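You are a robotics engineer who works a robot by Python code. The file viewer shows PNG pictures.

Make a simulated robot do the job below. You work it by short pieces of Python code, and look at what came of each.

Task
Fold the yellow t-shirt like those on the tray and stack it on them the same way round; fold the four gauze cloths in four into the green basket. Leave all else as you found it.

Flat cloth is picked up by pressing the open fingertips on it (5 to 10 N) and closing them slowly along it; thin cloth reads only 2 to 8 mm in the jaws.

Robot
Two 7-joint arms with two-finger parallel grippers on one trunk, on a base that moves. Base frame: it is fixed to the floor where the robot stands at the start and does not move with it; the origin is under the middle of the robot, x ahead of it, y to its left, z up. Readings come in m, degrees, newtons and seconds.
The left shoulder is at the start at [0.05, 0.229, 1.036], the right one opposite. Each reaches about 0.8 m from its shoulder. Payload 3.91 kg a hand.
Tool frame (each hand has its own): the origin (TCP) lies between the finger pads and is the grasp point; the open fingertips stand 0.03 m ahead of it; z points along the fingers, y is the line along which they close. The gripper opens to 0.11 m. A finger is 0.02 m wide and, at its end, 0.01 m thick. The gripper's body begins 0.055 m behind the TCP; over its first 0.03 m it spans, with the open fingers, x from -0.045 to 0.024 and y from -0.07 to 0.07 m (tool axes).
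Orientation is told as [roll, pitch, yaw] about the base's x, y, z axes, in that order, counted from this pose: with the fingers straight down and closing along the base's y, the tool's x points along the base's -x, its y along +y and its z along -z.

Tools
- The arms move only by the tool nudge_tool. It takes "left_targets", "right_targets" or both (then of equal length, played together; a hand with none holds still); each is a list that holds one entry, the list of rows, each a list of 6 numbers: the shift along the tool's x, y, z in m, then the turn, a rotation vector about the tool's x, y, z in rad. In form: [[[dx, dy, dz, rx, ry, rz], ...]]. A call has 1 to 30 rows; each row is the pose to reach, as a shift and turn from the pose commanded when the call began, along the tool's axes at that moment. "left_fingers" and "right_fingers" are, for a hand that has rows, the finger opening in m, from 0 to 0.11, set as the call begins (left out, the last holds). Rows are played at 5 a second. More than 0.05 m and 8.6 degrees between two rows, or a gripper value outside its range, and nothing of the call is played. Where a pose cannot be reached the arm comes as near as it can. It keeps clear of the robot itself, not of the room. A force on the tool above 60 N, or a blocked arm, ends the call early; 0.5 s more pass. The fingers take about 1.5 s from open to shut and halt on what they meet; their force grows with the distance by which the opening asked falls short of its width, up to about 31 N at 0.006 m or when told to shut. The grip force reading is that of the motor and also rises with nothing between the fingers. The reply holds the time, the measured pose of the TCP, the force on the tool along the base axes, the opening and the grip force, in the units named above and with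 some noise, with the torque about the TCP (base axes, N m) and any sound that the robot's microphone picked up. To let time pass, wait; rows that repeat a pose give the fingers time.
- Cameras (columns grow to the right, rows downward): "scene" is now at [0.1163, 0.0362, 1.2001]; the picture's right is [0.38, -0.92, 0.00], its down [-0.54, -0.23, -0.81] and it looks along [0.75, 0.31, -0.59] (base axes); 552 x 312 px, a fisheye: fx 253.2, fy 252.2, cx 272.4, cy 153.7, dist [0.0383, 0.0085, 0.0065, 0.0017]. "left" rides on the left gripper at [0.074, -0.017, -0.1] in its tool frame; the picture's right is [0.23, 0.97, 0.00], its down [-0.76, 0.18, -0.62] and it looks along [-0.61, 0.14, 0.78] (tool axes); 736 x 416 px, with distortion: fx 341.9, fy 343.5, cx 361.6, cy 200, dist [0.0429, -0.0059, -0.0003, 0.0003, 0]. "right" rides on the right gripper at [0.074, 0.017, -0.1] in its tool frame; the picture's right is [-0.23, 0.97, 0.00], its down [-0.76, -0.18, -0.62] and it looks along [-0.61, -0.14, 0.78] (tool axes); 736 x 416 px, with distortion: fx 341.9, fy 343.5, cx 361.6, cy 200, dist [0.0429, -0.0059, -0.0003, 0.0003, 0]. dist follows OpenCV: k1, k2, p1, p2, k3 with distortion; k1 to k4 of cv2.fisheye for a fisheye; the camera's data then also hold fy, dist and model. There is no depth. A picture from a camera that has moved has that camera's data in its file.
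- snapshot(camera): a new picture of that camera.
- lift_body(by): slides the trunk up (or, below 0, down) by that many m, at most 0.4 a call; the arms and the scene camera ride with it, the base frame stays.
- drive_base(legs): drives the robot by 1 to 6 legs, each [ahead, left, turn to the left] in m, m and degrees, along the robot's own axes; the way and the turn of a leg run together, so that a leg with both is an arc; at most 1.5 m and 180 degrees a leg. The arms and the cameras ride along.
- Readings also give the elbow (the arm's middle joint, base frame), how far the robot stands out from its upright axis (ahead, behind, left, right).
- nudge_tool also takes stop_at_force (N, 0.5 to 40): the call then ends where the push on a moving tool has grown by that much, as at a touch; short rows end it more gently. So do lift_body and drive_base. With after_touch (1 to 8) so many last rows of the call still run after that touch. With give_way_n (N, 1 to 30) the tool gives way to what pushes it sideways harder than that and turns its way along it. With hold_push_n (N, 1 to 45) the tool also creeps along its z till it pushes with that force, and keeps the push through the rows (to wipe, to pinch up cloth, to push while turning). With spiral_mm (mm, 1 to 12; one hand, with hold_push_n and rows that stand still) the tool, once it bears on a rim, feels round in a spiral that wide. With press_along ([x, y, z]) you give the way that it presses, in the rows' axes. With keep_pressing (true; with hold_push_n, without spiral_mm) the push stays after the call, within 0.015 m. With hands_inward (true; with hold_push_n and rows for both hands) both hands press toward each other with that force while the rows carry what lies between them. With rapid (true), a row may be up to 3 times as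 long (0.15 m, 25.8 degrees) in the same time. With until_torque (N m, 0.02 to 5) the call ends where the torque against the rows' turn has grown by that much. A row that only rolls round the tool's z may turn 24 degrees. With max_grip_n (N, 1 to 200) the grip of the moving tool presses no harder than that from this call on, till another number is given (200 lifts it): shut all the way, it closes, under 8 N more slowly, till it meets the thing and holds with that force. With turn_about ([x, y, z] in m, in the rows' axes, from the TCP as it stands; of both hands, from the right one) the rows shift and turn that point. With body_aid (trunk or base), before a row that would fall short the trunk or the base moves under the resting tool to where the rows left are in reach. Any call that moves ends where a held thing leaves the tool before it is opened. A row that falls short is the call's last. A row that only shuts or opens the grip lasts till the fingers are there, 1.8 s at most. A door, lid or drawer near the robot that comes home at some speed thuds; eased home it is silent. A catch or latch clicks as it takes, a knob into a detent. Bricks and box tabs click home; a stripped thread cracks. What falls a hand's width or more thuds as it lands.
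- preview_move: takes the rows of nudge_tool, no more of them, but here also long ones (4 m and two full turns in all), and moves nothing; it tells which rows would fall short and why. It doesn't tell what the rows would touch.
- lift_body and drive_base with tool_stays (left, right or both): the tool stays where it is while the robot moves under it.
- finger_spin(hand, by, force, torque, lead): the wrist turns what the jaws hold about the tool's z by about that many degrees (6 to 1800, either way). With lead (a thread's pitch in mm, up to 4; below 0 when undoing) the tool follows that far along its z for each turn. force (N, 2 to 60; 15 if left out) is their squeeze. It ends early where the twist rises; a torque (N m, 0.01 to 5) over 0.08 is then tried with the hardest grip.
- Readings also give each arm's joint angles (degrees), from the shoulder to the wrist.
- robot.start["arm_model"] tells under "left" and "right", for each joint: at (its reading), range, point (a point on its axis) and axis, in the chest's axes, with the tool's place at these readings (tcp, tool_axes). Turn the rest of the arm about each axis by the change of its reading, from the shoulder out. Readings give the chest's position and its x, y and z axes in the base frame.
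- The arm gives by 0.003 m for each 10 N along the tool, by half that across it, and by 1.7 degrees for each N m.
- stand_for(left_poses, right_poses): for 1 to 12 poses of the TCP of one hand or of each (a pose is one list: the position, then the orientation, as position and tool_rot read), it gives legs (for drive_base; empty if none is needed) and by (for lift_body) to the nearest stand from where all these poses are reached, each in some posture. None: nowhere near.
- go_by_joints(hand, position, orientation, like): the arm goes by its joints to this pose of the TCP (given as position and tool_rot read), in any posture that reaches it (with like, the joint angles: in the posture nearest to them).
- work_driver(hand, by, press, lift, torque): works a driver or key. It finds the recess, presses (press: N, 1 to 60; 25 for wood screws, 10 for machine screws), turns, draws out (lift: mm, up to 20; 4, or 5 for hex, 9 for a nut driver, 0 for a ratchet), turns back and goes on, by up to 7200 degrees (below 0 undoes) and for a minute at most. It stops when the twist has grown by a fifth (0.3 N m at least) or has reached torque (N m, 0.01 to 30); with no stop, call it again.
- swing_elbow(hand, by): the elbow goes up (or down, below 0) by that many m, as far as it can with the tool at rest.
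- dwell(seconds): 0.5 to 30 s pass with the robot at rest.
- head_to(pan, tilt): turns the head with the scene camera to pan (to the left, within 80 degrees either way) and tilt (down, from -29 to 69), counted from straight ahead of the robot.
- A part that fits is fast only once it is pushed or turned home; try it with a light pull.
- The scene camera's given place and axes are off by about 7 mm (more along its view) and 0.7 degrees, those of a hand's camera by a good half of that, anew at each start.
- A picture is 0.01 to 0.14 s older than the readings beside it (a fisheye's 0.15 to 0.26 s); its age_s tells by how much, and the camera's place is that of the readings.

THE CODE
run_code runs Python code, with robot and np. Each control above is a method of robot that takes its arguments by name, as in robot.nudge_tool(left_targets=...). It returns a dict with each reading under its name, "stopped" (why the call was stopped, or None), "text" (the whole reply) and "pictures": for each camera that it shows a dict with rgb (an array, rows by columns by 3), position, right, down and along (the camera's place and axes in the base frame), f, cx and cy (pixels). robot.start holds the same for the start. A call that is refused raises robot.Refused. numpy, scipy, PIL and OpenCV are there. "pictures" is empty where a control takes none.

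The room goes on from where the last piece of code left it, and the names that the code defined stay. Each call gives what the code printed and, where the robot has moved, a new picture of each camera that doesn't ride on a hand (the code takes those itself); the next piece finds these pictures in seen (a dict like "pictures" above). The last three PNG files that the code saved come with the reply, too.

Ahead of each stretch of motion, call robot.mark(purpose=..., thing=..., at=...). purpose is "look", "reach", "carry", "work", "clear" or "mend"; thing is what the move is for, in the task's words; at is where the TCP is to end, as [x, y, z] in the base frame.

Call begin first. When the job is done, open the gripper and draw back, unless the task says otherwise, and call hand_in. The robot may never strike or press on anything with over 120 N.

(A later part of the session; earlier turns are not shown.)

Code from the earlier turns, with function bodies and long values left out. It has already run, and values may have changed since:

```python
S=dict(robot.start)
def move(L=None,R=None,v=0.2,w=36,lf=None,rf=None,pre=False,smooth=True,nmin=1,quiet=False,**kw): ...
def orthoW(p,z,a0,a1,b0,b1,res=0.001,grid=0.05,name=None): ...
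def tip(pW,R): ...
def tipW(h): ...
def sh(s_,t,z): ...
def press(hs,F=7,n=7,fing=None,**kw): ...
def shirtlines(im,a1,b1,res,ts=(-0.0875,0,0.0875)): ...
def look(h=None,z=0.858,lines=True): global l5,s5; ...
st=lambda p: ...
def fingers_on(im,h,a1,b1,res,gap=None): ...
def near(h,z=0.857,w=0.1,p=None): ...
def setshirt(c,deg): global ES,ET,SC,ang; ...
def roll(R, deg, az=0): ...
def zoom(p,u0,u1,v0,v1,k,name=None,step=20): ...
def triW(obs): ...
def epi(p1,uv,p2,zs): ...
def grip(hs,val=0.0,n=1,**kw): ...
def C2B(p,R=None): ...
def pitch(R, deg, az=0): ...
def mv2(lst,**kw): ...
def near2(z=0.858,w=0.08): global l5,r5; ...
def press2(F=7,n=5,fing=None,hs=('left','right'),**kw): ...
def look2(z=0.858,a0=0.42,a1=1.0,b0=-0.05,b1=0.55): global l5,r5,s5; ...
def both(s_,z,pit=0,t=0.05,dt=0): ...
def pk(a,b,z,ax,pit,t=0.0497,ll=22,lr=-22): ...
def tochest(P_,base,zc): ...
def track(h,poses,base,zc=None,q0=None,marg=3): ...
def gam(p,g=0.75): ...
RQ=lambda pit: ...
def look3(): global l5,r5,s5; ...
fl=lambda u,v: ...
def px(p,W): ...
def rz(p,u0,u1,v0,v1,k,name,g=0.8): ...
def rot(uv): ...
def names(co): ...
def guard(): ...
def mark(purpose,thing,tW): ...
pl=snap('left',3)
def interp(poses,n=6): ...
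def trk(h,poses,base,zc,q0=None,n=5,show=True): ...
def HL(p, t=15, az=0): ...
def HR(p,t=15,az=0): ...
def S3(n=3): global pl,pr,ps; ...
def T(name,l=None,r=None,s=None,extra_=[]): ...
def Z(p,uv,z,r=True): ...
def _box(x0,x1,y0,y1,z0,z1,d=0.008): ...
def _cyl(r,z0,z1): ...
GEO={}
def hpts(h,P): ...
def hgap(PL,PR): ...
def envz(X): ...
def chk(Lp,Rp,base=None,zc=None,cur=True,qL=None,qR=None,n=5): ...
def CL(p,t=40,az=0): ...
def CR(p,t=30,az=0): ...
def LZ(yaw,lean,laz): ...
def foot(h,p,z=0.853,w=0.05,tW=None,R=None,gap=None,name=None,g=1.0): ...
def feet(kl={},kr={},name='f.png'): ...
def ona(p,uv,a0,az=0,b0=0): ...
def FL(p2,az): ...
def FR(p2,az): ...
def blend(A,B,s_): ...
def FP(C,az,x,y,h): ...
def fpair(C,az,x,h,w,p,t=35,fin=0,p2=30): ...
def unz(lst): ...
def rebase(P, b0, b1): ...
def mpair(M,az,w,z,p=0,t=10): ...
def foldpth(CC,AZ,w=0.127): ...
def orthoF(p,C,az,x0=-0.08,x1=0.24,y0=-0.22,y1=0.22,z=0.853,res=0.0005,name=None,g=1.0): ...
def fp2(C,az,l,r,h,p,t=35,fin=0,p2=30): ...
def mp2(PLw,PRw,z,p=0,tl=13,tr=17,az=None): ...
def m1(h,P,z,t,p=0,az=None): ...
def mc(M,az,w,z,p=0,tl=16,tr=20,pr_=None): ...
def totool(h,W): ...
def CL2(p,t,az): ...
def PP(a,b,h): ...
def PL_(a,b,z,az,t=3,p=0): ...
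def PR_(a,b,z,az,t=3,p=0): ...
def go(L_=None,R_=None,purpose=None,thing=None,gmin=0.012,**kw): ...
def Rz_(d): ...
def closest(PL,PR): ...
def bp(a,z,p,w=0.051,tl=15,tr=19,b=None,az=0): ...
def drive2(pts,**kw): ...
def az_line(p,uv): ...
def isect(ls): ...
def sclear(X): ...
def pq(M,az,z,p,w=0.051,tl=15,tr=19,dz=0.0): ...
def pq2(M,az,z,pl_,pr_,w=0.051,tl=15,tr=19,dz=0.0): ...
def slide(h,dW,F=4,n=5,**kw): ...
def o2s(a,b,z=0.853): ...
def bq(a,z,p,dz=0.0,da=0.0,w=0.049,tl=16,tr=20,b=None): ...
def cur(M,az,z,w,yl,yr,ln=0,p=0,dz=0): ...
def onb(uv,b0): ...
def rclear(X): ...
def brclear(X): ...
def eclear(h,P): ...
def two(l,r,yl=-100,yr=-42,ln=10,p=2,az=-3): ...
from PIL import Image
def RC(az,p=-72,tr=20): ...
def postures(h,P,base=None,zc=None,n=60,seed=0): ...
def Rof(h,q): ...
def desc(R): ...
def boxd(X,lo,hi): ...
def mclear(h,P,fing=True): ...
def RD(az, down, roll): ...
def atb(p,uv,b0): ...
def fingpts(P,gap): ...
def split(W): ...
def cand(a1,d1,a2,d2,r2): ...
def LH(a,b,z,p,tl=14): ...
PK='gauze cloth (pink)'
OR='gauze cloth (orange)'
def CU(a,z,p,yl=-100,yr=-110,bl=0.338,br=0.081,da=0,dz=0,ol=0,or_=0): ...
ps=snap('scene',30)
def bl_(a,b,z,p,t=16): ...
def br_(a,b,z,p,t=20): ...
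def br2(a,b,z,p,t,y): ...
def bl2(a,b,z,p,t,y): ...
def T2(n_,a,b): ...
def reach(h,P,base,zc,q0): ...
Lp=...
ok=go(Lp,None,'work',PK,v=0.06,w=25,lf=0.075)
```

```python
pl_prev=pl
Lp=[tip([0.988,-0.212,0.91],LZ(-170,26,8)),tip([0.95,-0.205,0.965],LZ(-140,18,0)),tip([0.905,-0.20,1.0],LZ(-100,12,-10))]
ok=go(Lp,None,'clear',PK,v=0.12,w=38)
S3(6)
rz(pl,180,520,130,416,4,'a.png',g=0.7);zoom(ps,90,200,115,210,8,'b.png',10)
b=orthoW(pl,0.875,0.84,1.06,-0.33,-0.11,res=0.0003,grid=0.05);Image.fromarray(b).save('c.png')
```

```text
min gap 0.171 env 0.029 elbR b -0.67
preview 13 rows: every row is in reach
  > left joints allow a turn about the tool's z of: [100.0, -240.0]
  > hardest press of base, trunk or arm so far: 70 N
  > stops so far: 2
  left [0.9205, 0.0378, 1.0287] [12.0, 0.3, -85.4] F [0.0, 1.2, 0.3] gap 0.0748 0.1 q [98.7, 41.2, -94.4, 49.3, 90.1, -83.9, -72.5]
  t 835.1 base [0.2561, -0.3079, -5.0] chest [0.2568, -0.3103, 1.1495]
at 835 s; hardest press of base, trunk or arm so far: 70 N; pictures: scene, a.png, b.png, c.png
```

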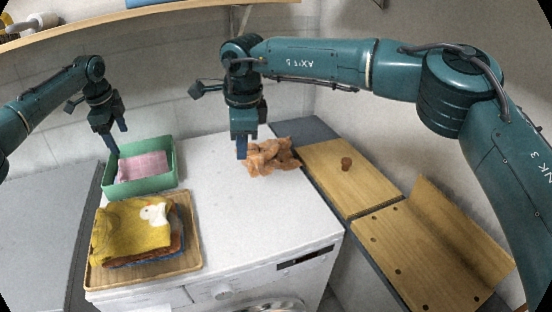

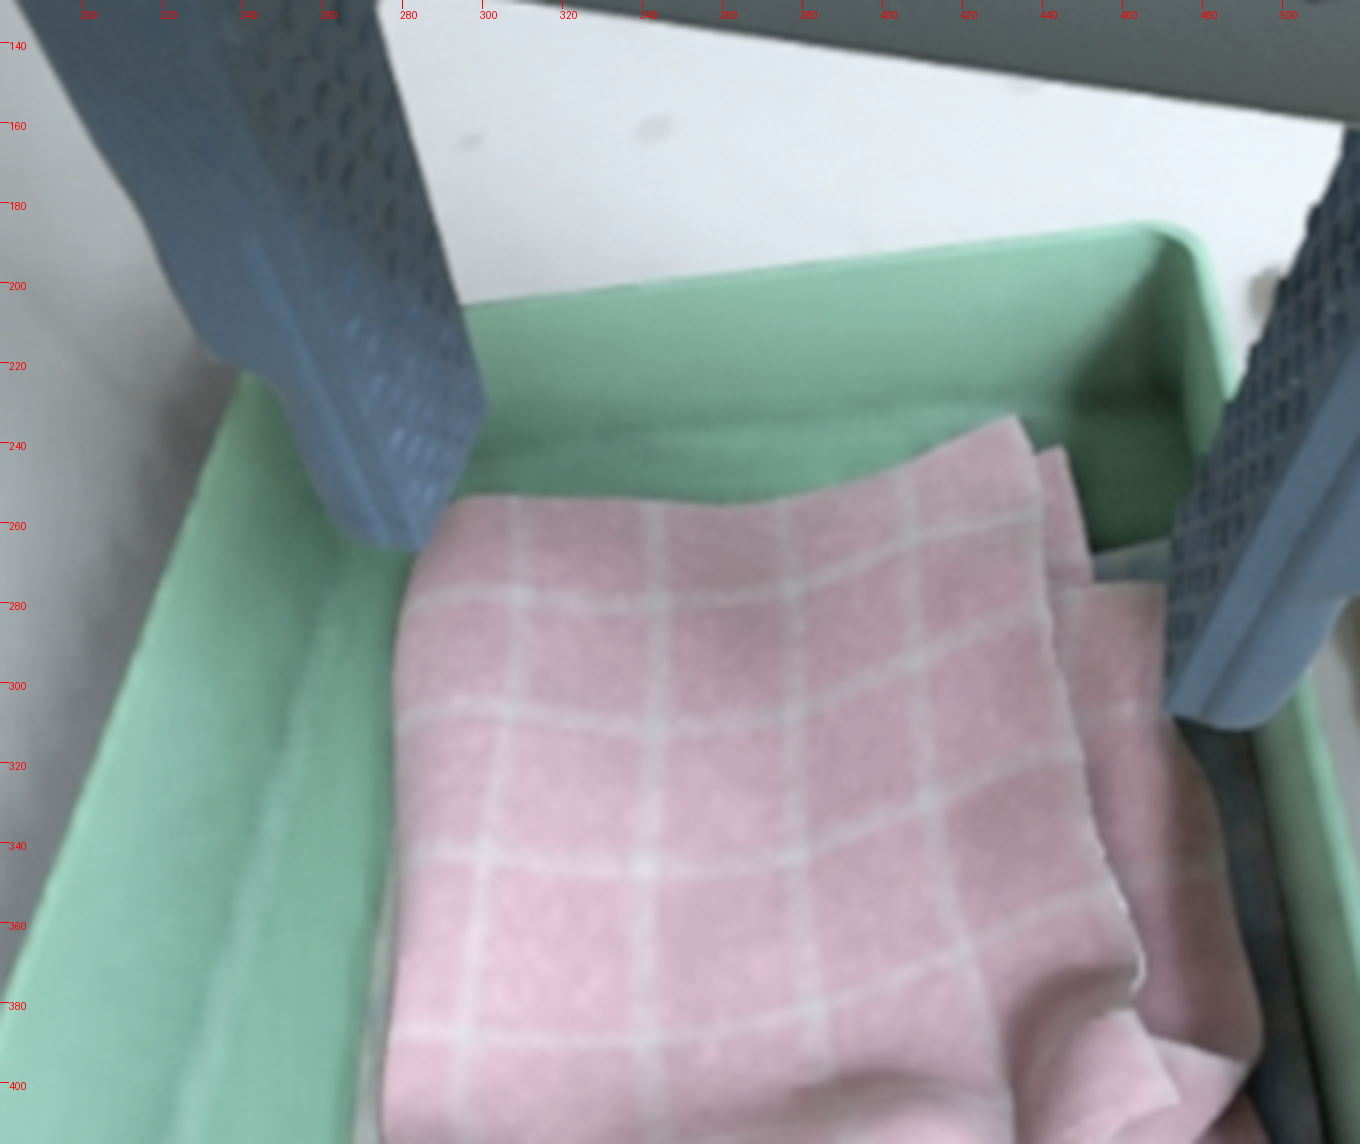

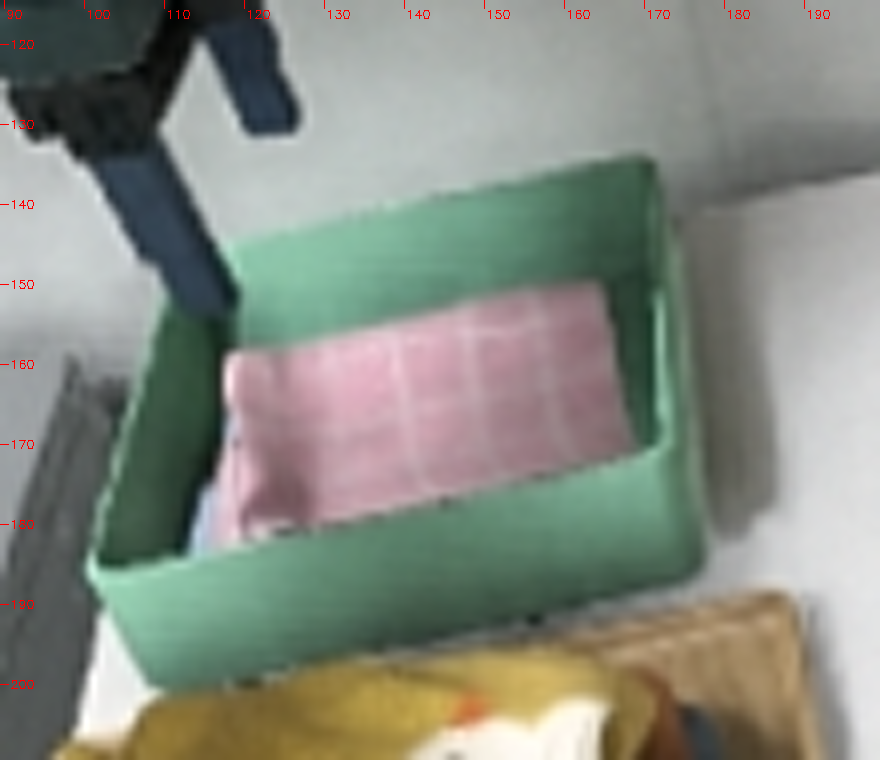

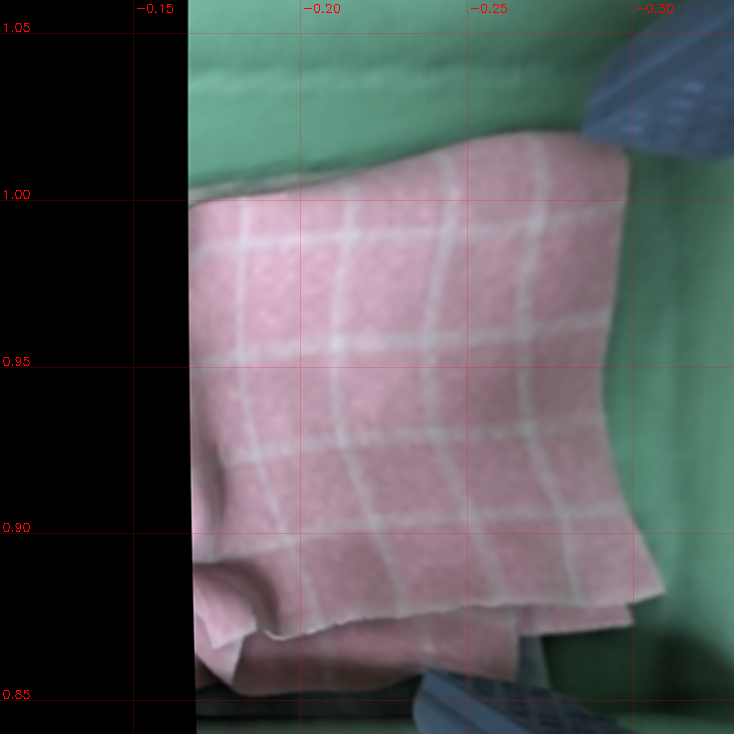

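```python
for n_,uv,z_ in [('L4',(433,233),0.872),('L4hi',(433,233),0.882),('L1',(444,241),0.865),('L3',(470,276),0.868),('L3 hem mid',(484,340),0.868),('L4 hem c3',(449,318),0.872),('L4 hem c2',(442,283),0.872),('rim in',(502,290),0.909),('rim in2',(520,360),0.909)]:
    print(n_,Z(pl,uv,z_))
rz(pl,400,560,200,416,5,'a.png',g=0.55)
print(GEO['left'][:5], len(GEO['left']))
```

```text
L4 [ 0.8827 -0.3119  0.872 ]
L4hi [ 0.8824 -0.3042  0.882 ]
L1 [ 0.8736 -0.3072  0.865 ]
L3 [ 0.8558 -0.2681  0.868 ]
L3 hem mid [ 0.8529 -0.2162  0.868 ]
L4 hem c3 [ 0.8757 -0.2314  0.872 ]
L4 hem c2 [ 0.8786 -0.2608  0.872 ]
rim in [ 0.8403 -0.2328  0.909 ]
rim in2 [ 0.8388 -0.1893  0.909 ]
[[-0.045  -0.07   -0.085 ]
 [-0.045  -0.07   -0.075 ]
 [-0.045  -0.07   -0.065 ]
 [-0.045  -0.07   -0.055 ]
 [-0.045  -0.0618 -0.085 ]] 1718
at 835 s; hardest press of base, trunk or arm so far: 70 N; pictures: a.png
```

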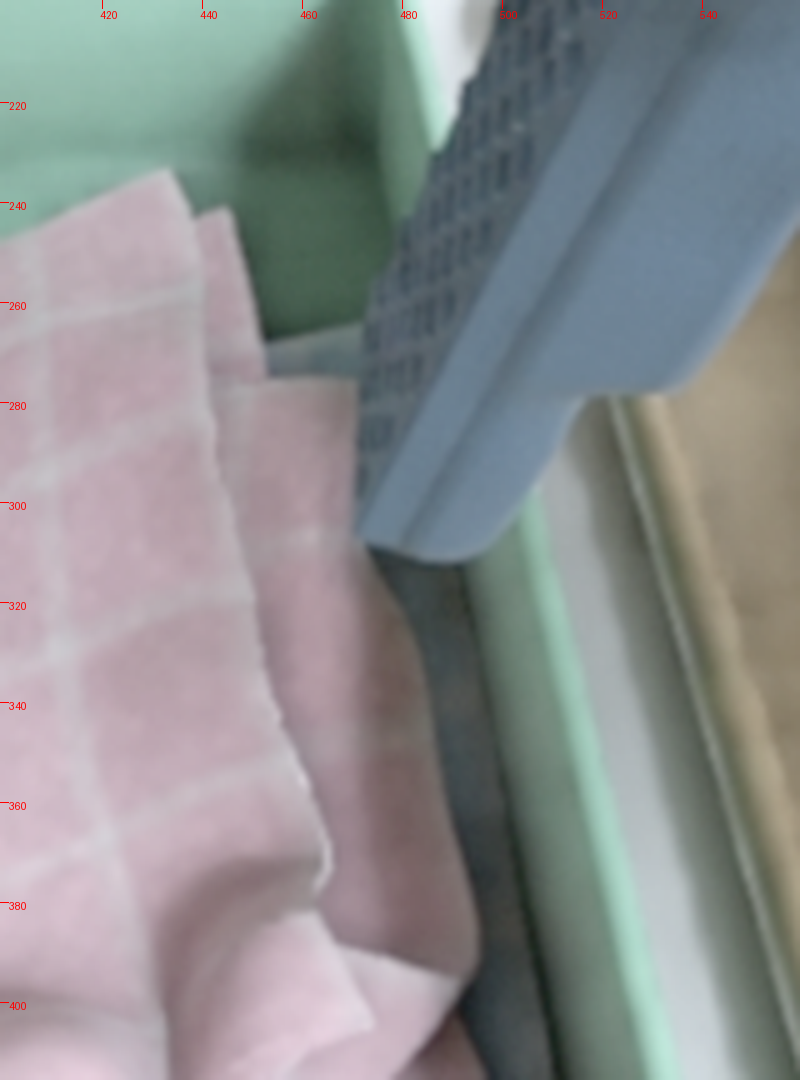

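```python
Rs=LZ(-90,5,0)
ok=go([tip([0.875,-0.218,0.935],LZ(-92,7,0)),tip([0.866,-0.222,0.895],Rs)],None,'work',PK,v=0.1,w=30,lf=0.0)
S3(5)
rz(pl,250,560,150,416,4,'a.png',g=0.6)
foot('left',pl,0.866,0.05,tW=[0.866,-0.222,0.866],name='c.png',g=0.6);
```

```text
min gap 0.160 env 0.029 elbR b -0.67
preview 7 rows: every row is in reach
  > left joints allow a turn about the tool's z of: [110.0, -220.0]
  > hardest press of base, trunk or arm so far: 70 N
  > stops so far: 2
  left [0.8858, 0.0046, 0.9411] [3.6, -0.2, -75.0] F [-16.1, 3.5, 28.5] gap 0.0267 6.3 q [90.7, 41.2, -96.4, 55.2, 92.1, -82.5, -55.9]
  t 838.1 base [0.2561, -0.3079, -5.0] chest [0.253, -0.3113, 1.1498]
at 839 s; hardest press of base, trunk or arm so far: 70 N; pictures: scene, a.png, c.png
```

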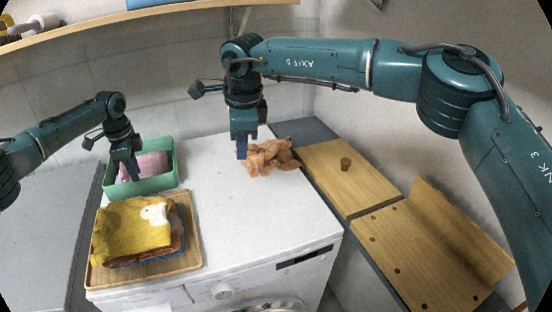

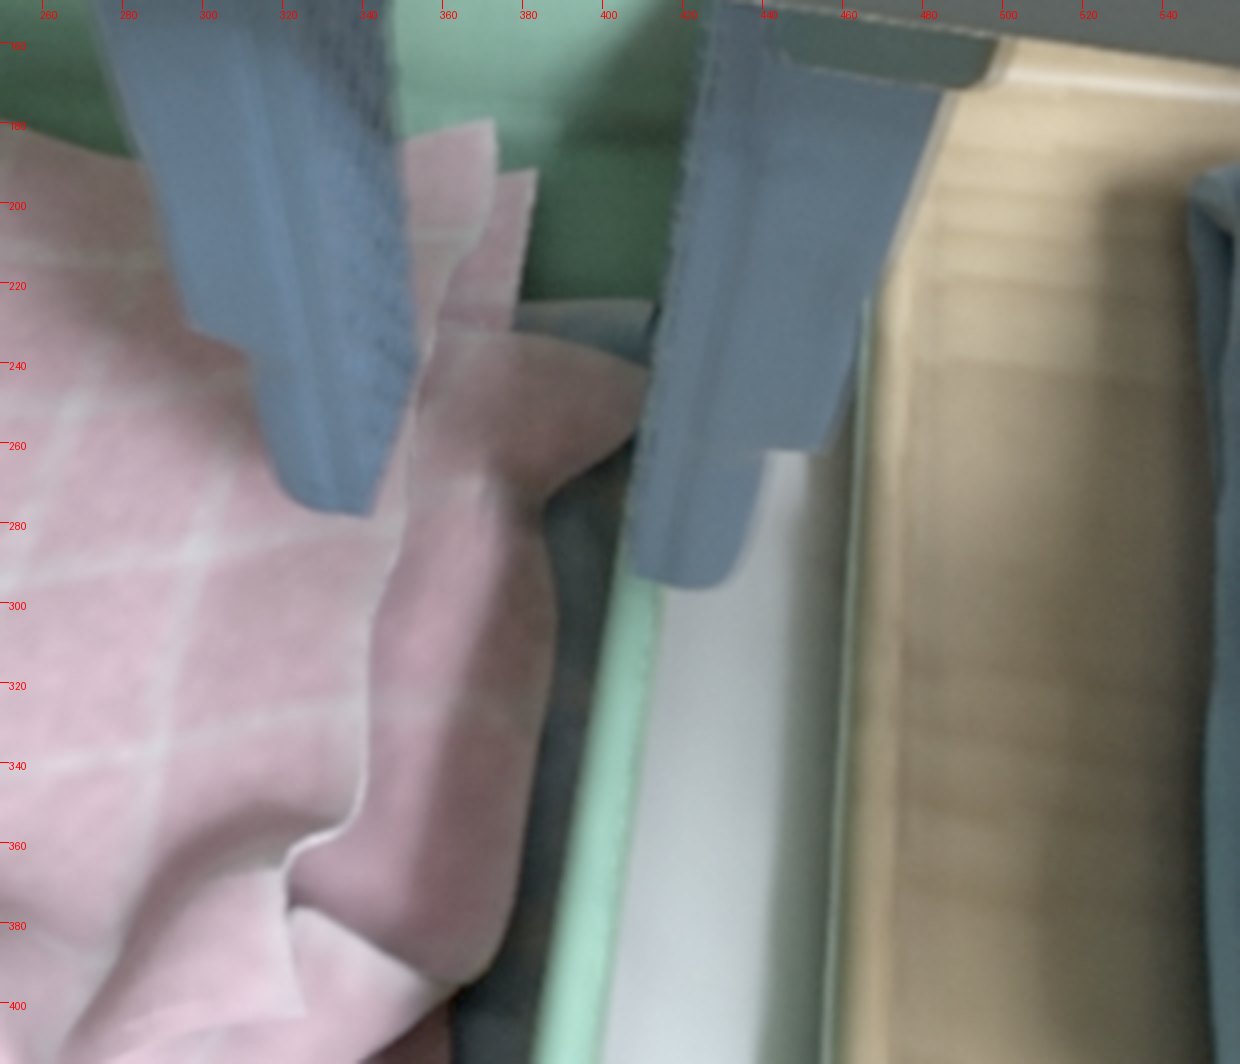

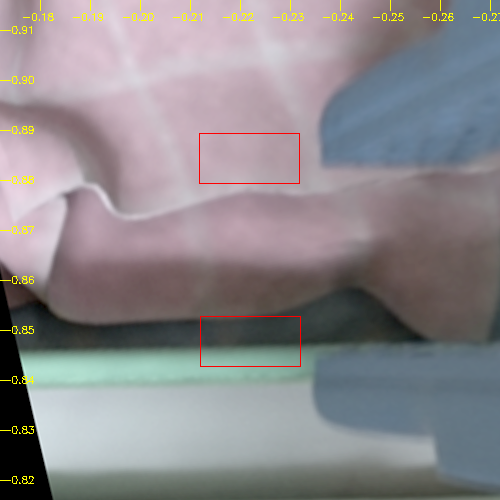

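```python
print(tipW('left'),S['left_finger_gap'])
mark('mend','green basket',[0.864,-0.222,0.925])
move(L=[tip([0.865,-0.222,0.925],Rs)],v=0.05,w=20,lf=0.0,max_grip_n=12,nmin=4)
S3(5)
print(tipW('left'),S['left_finger_gap'],S['left_wrist_force'])
rz(pl,250,560,150,416,4,'a.png',g=0.6);zoom(ps,90,200,115,210,8,'b.png',10)
foot('left',pl,0.866,0.05,tW=[0.866,-0.222,0.866],name='c.png',g=0.6);
```

```text
[ 0.8595 -0.2219  0.9112] 0.0267
  > left joints allow a turn about the tool's z of: [110.0, -220.0]
  > hardest press of base, trunk or arm so far: 70 N
  > stops so far: 2
  left [0.8954, 0.0051, 0.9405] [5.9, 0.0, -75.1] F [-2.0, 0.0, 3.2] gap 0.0 8.8 q [90.8, 41.3, -96.3, 56.1, 90.3, -80.8, -55.1]
  t 840.3 base [0.2562, -0.3079, -5.0] chest [0.2566, -0.3103, 1.1494]
[ 0.8701 -0.2238  0.9107] 0.0 [-2.0, 0.0, 3.2]
at 840 s; hardest press of base, trunk or arm so far: 70 N; pictures: scene, a.png, b.png, c.png
```

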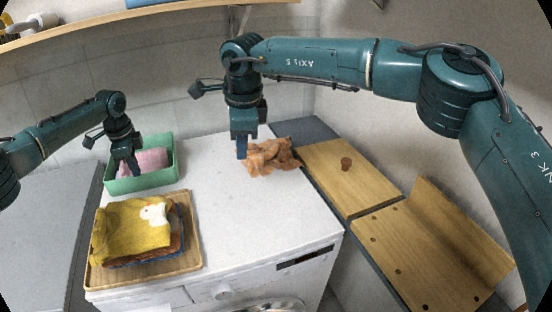

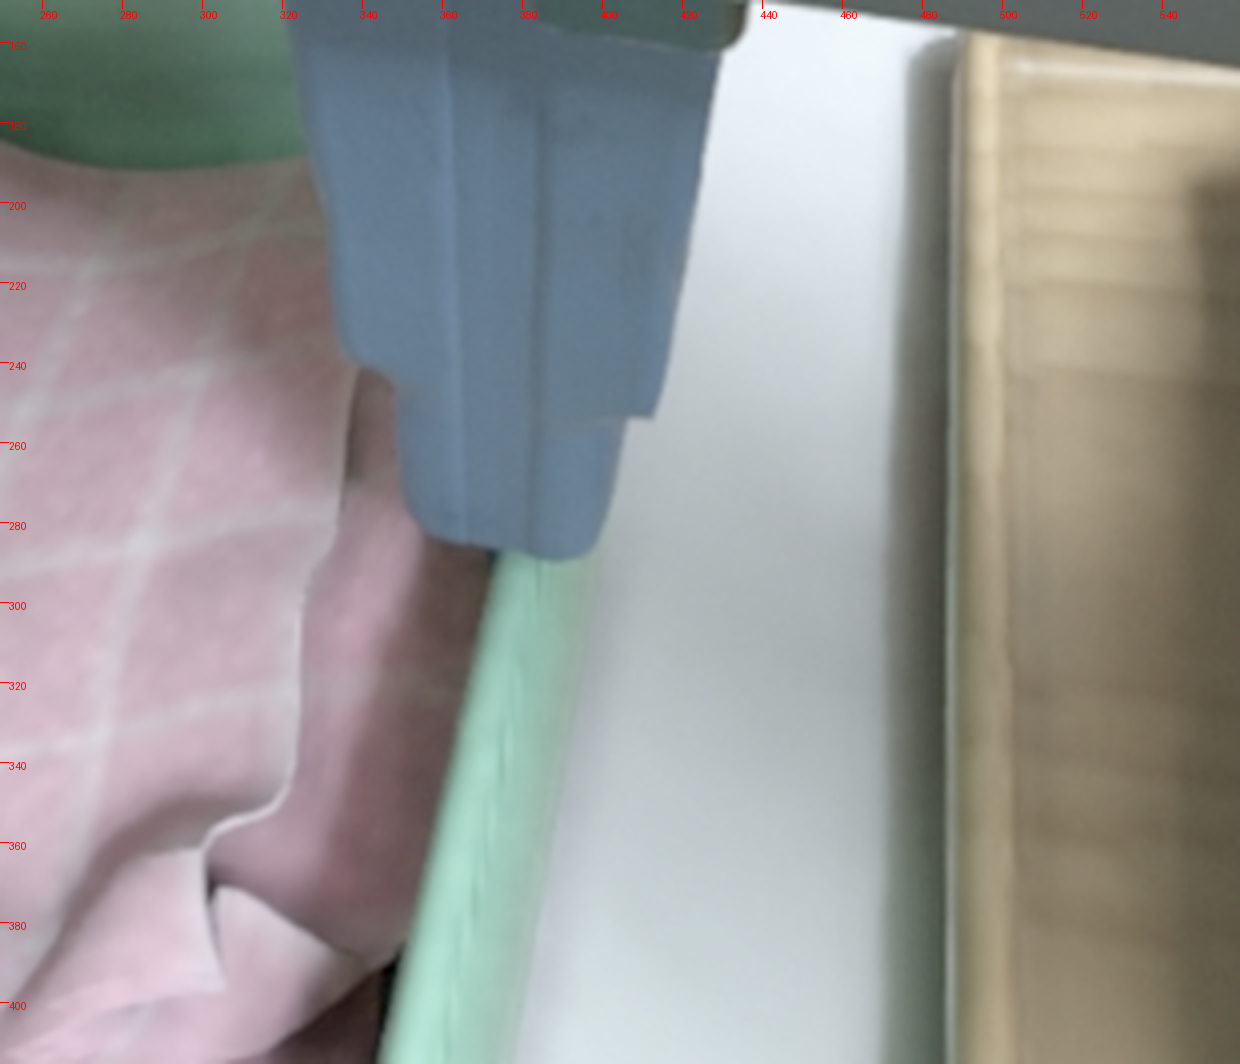

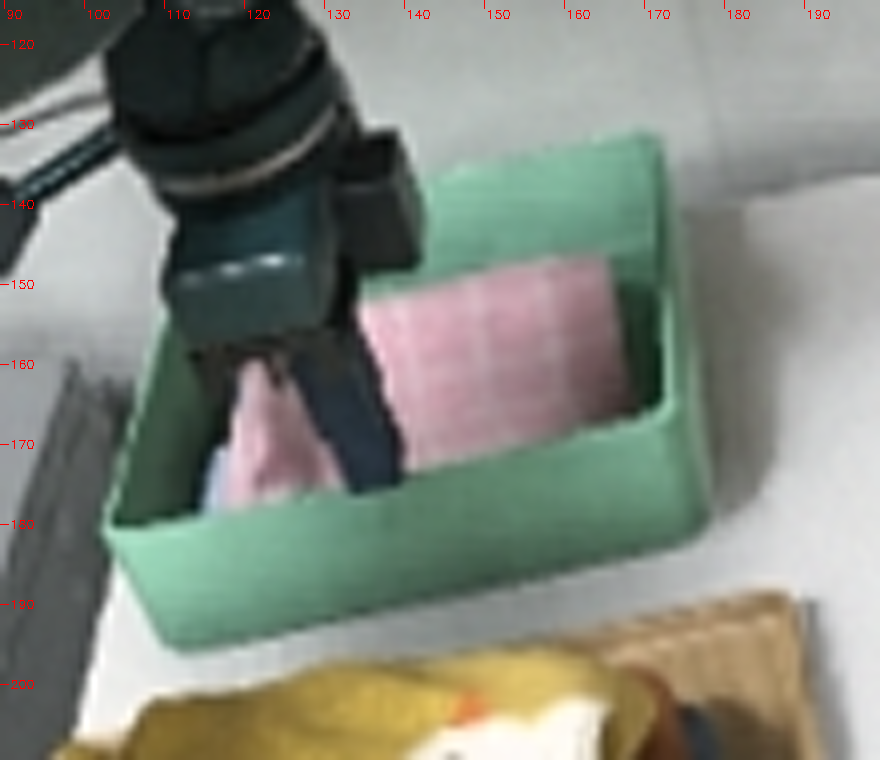

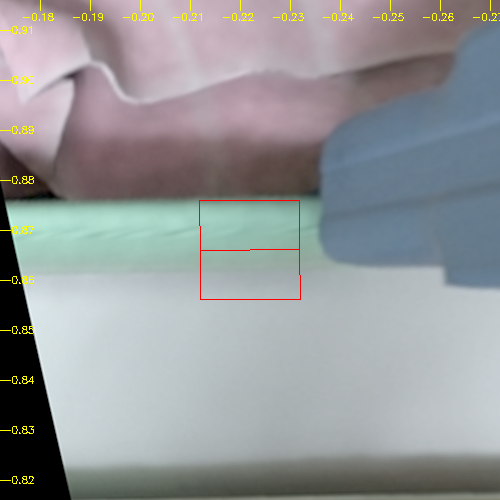

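```python
mark('mend','green basket',[0.859,-0.222,0.895])
move(L=[tip([0.873,-0.223,0.921],Rs),tip([0.886,-0.222,0.918],Rs),tip([0.889,-0.222,0.896],Rs)],v=0.04,w=20)
move(L=[tip([0.859,-0.222,0.895],Rs)],v=0.025,w=20,stop_at_force=8)
S3(5)
print(tipW('left'),S['left_finger_gap'],S['left_wrist_force'])
rz(pl,250,560,150,416,4,'a.png',g=0.6);zoom(ps,90,200,115,210,8,'b.png',10)
foot('left',pl,0.866,0.05,tW=[0.866,-0.222,0.866],name='c.png',g=0.6);
```

```text
> left joints allow a turn about the tool's z of: [110.0, -230.0]
  > hardest press of base, trunk or arm so far: 70 N
  > stops so far: 2
  left [0.9142, 0.0134, 0.9247] [5.6, -0.1, -75.4] F [0.1, 1.2, 0.2] gap 0.0 9.7 q [88.2, 36.5, -94.9, 45.0, 90.6, -79.9, -61.6]
  t 842.1 base [0.2561, -0.3079, -5.0] chest [0.2569, -0.3101, 1.1496]
  > left joints allow a turn about the tool's z of: [110.0, -220.0]
  > hardest press of base, trunk or arm so far: 70 N
  > stops so far: 2
  left [0.8847, 0.0038, 0.9252] [4.8, 0.3, -75.3] F [1.2, 1.2, 0.1] gap 0.0 9.3 q [90.3, 42.7, -97.7, 59.1, 90.9, -79.9, -53.7]
  t 844.1 base [0.2561, -0.3079, -5.0] chest [0.2571, -0.3099, 1.148]
[ 0.8588 -0.2222  0.8953] 0.0 [1.2, 1.2, 0.1]
at 844 s; hardest press of base, trunk or arm so far: 70 N; pictures: scene, a.png, b.png, c.png
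```

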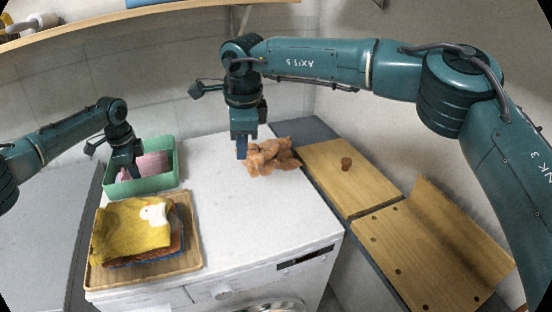

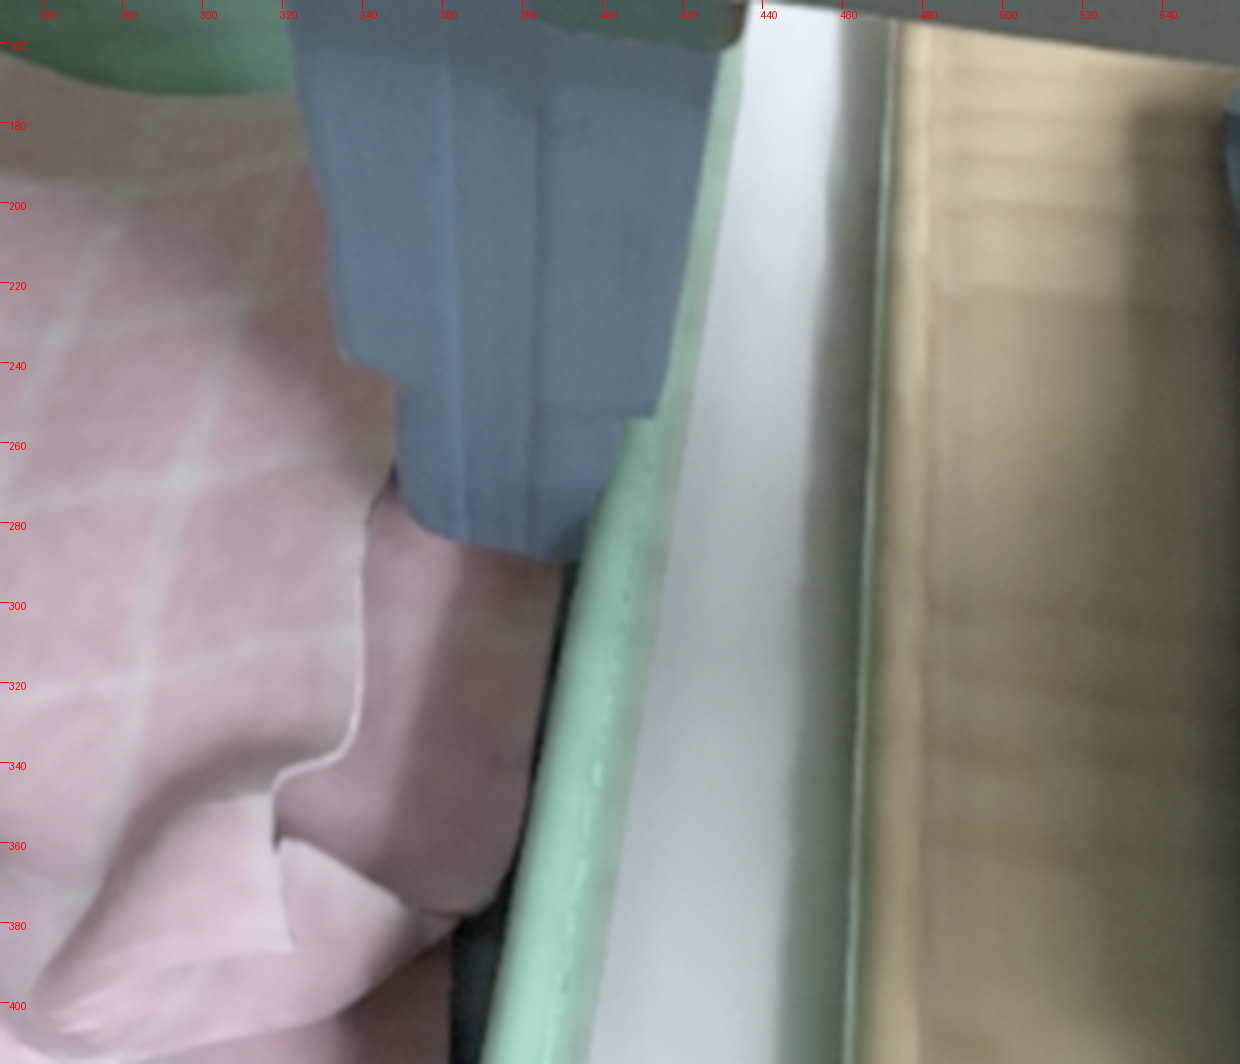

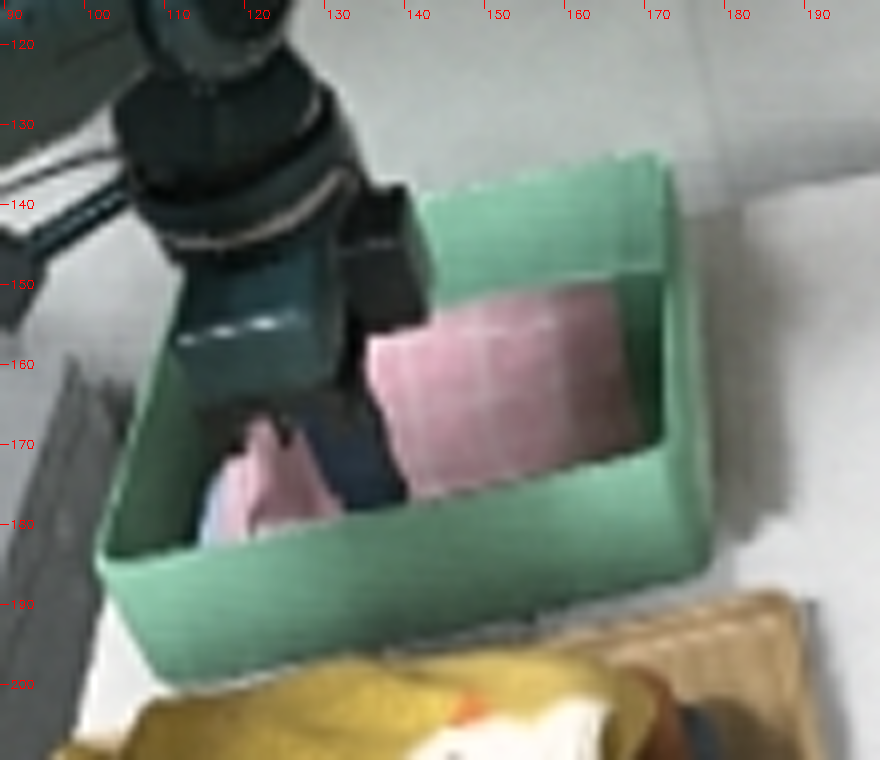

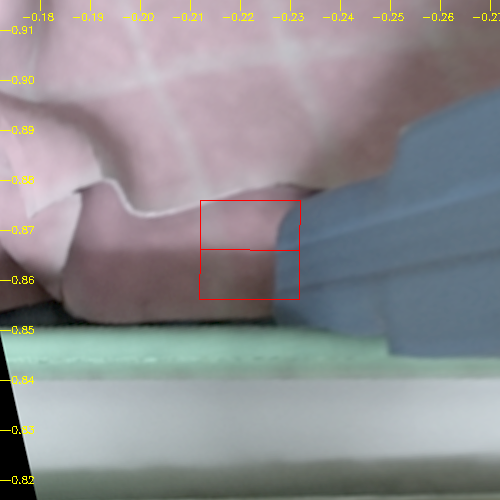

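```python
Rs=LZ(-90,2.5,0)
mark('work',PK,[0.869,-0.25,0.862])
move(L=[tip([0.867,-0.224,0.888],Rs),tip([0.867,-0.225,0.865],Rs)],v=0.04,w=20,stop_at_force=3)
F0=S['left_wrist_force'][2]
press('left',2.5,4)
S3(3)
rz(pl,250,560,150,416,4,'a.png',g=0.6)
```

```text
> left joints allow a turn about the tool's z of: [110.0, -230.0]
  > hardest press of base, trunk or arm so far: 70 N
  > stops so far: 2
  left [0.8948, 0.0029, 0.8948] [2.8, -0.3, -75.1] F [0.0, 1.3, 0.3] gap 0.0 9.4 q [86.2, 38.4, -96.5, 50.3, 92.1, -78.7, -58.1]
  t 846.0 base [0.2561, -0.3079, -5.0] chest [0.257, -0.3099, 1.1482]
  > left_mean force: [0.01, 1.15, 0.96]
  > right_mean force: [0.28, 0.64, 0.31]
  > left joints allow a turn about the tool's z of: [110.0, -230.0]
  > hardest press of base, trunk or arm so far: 70 N
  > stops so far: 2
  left tip [ 0.8671 -0.2258  0.8624] F [0.1, 1.1, 2.0] gap 0.0 9.5 t 847.2
at 847 s; hardest press of base, trunk or arm so far: 70 N; pictures: scene, a.png
```

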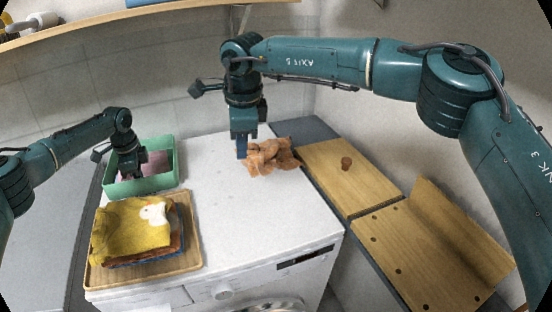

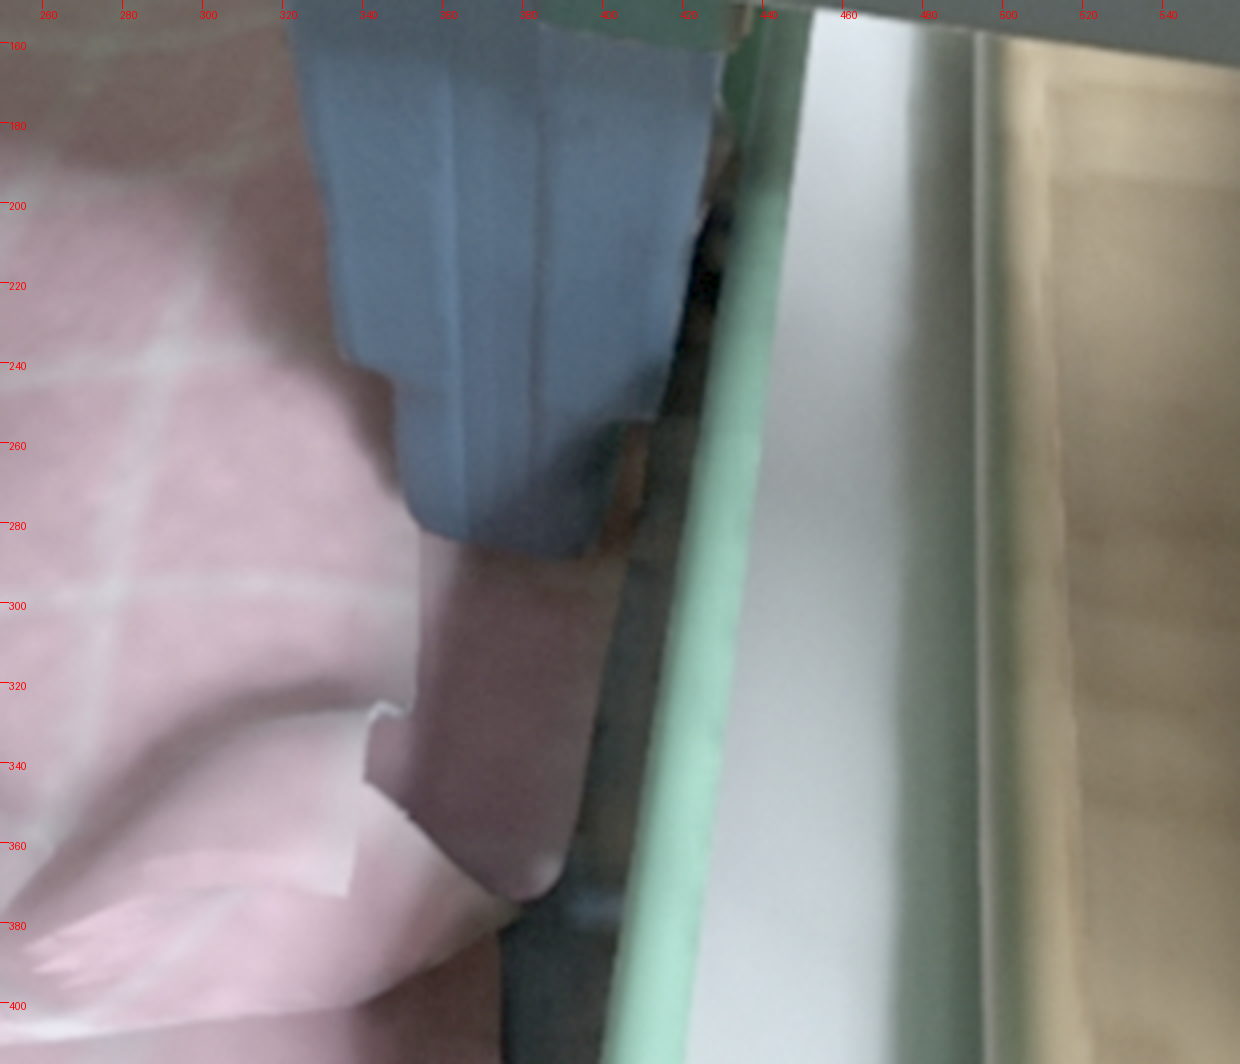

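```python
slide('left',(-0.001,-0.025),2.0,6)
ok=go([tip([0.868,-0.25,0.90],Rs),tip([0.875,-0.235,0.945],LZ(-88,5,-20)),tip([0.88,-0.225,0.985],LZ(-86,8,-40))],None,'clear',PK,v=0.1,w=30,lf=0.0)
S3(5)
rz(pl,200,560,150,416,4,'a.png',g=0.6)
b=orthoW(pl,0.87,0.83,1.05,-0.33,-0.11,res=0.0003,grid=0.05);Image.fromarray(b).save('c.png')
```

```text
left tip [ 0.8656 -0.2498  0.8613] F [-0.2, 2.0, 1.8] gap 0.0 8.9 t 848.8
min gap 0.141 env 0.034 elbR b -0.67
preview 8 rows: every row is in reach
  > left joints allow a turn about the tool's z of: [110.0, -230.0]
  > hardest press of base, trunk or arm so far: 70 N
  > stops so far: 2
  left [0.9056, 0.0095, 1.0142] [5.3, -5.6, -71.4] F [0.2, 1.4, 0.3] gap 0.0 8.8 q [96.6, 40.5, -92.5, 50.3, 94.4, -87.1, -56.4]
  t 850.9 base [0.2561, -0.3079, -5.0] chest [0.2567, -0.3103, 1.1498]
at 851 s; hardest press of base, trunk or arm so far: 70 N; pictures: scene, a.png, c.png
```

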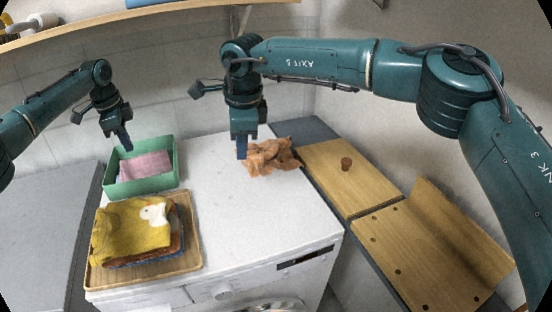

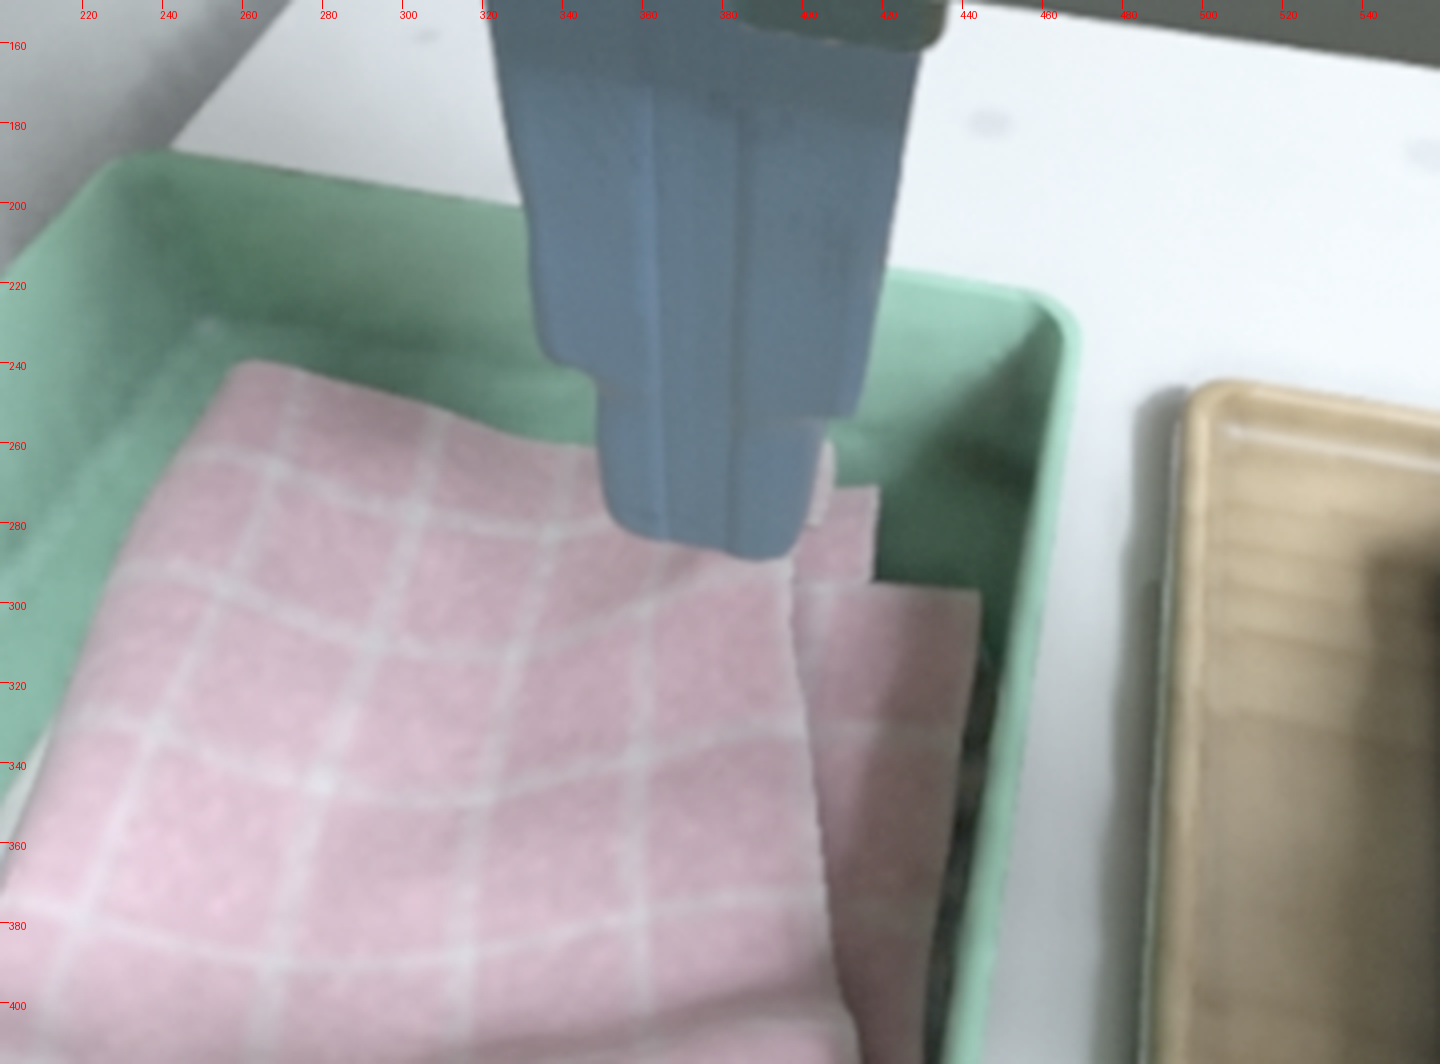

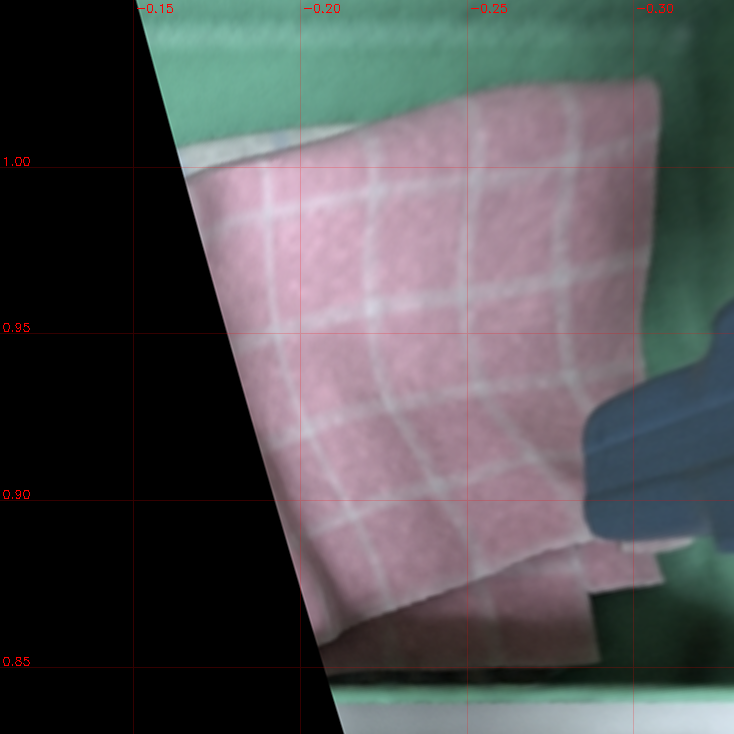

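```python
pl_prev=pl
ok=go([tip([0.862,-0.315,0.99],LZ(-84,8,-70))],[tip([0.685,-0.60,1.01],LZ(-120,4,10))],'reach',OR,v=0.12,w=30,lf=0.026)
S3(6)
rz(pl,200,560,200,416,4,'a.png',g=0.6);zoom(ps,90,200,115,210,8,'b.png',10)
b=orthoW(pl,0.87,0.83,1.05,-0.35,-0.13,res=0.0003,grid=0.05);Image.fromarray(b).save('c.png')
```

```text
min gap 0.159 env 0.039 elbR b -0.73
preview 6 rows: every row is in reach
  > left joints allow a turn about the tool's z of: [120.0, -220.0]
  > right joints allow a turn about the tool's z of: [210.0, -140.0]
  > hardest press of base, trunk or arm so far: 70 N
  > stops so far: 2
  left [0.9118, -0.082, 1.0191] [2.1, -7.7, -69.5] F [0.0, 1.1, 0.2] gap 0.0261 0.1 q [95.5, 31.3, -89.2, 48.3, 95.3, -89.1, -47.0]
  right [0.8137, -0.4059, 1.0397] [2.9, 2.8, -105.2] F [0.0, 0.6, 0.1] gap 0.0264 0.0 q [109.3, 11.0, -108.8, 64.4, -67.6, 81.6, -30.3]
  t 852.4 base [0.2561, -0.3079, -5.0] chest [0.2568, -0.3103, 1.1498]
at 852 s; hardest press of base, trunk or arm so far: 70 N; pictures: scene, a.png, b.png, c.png
```

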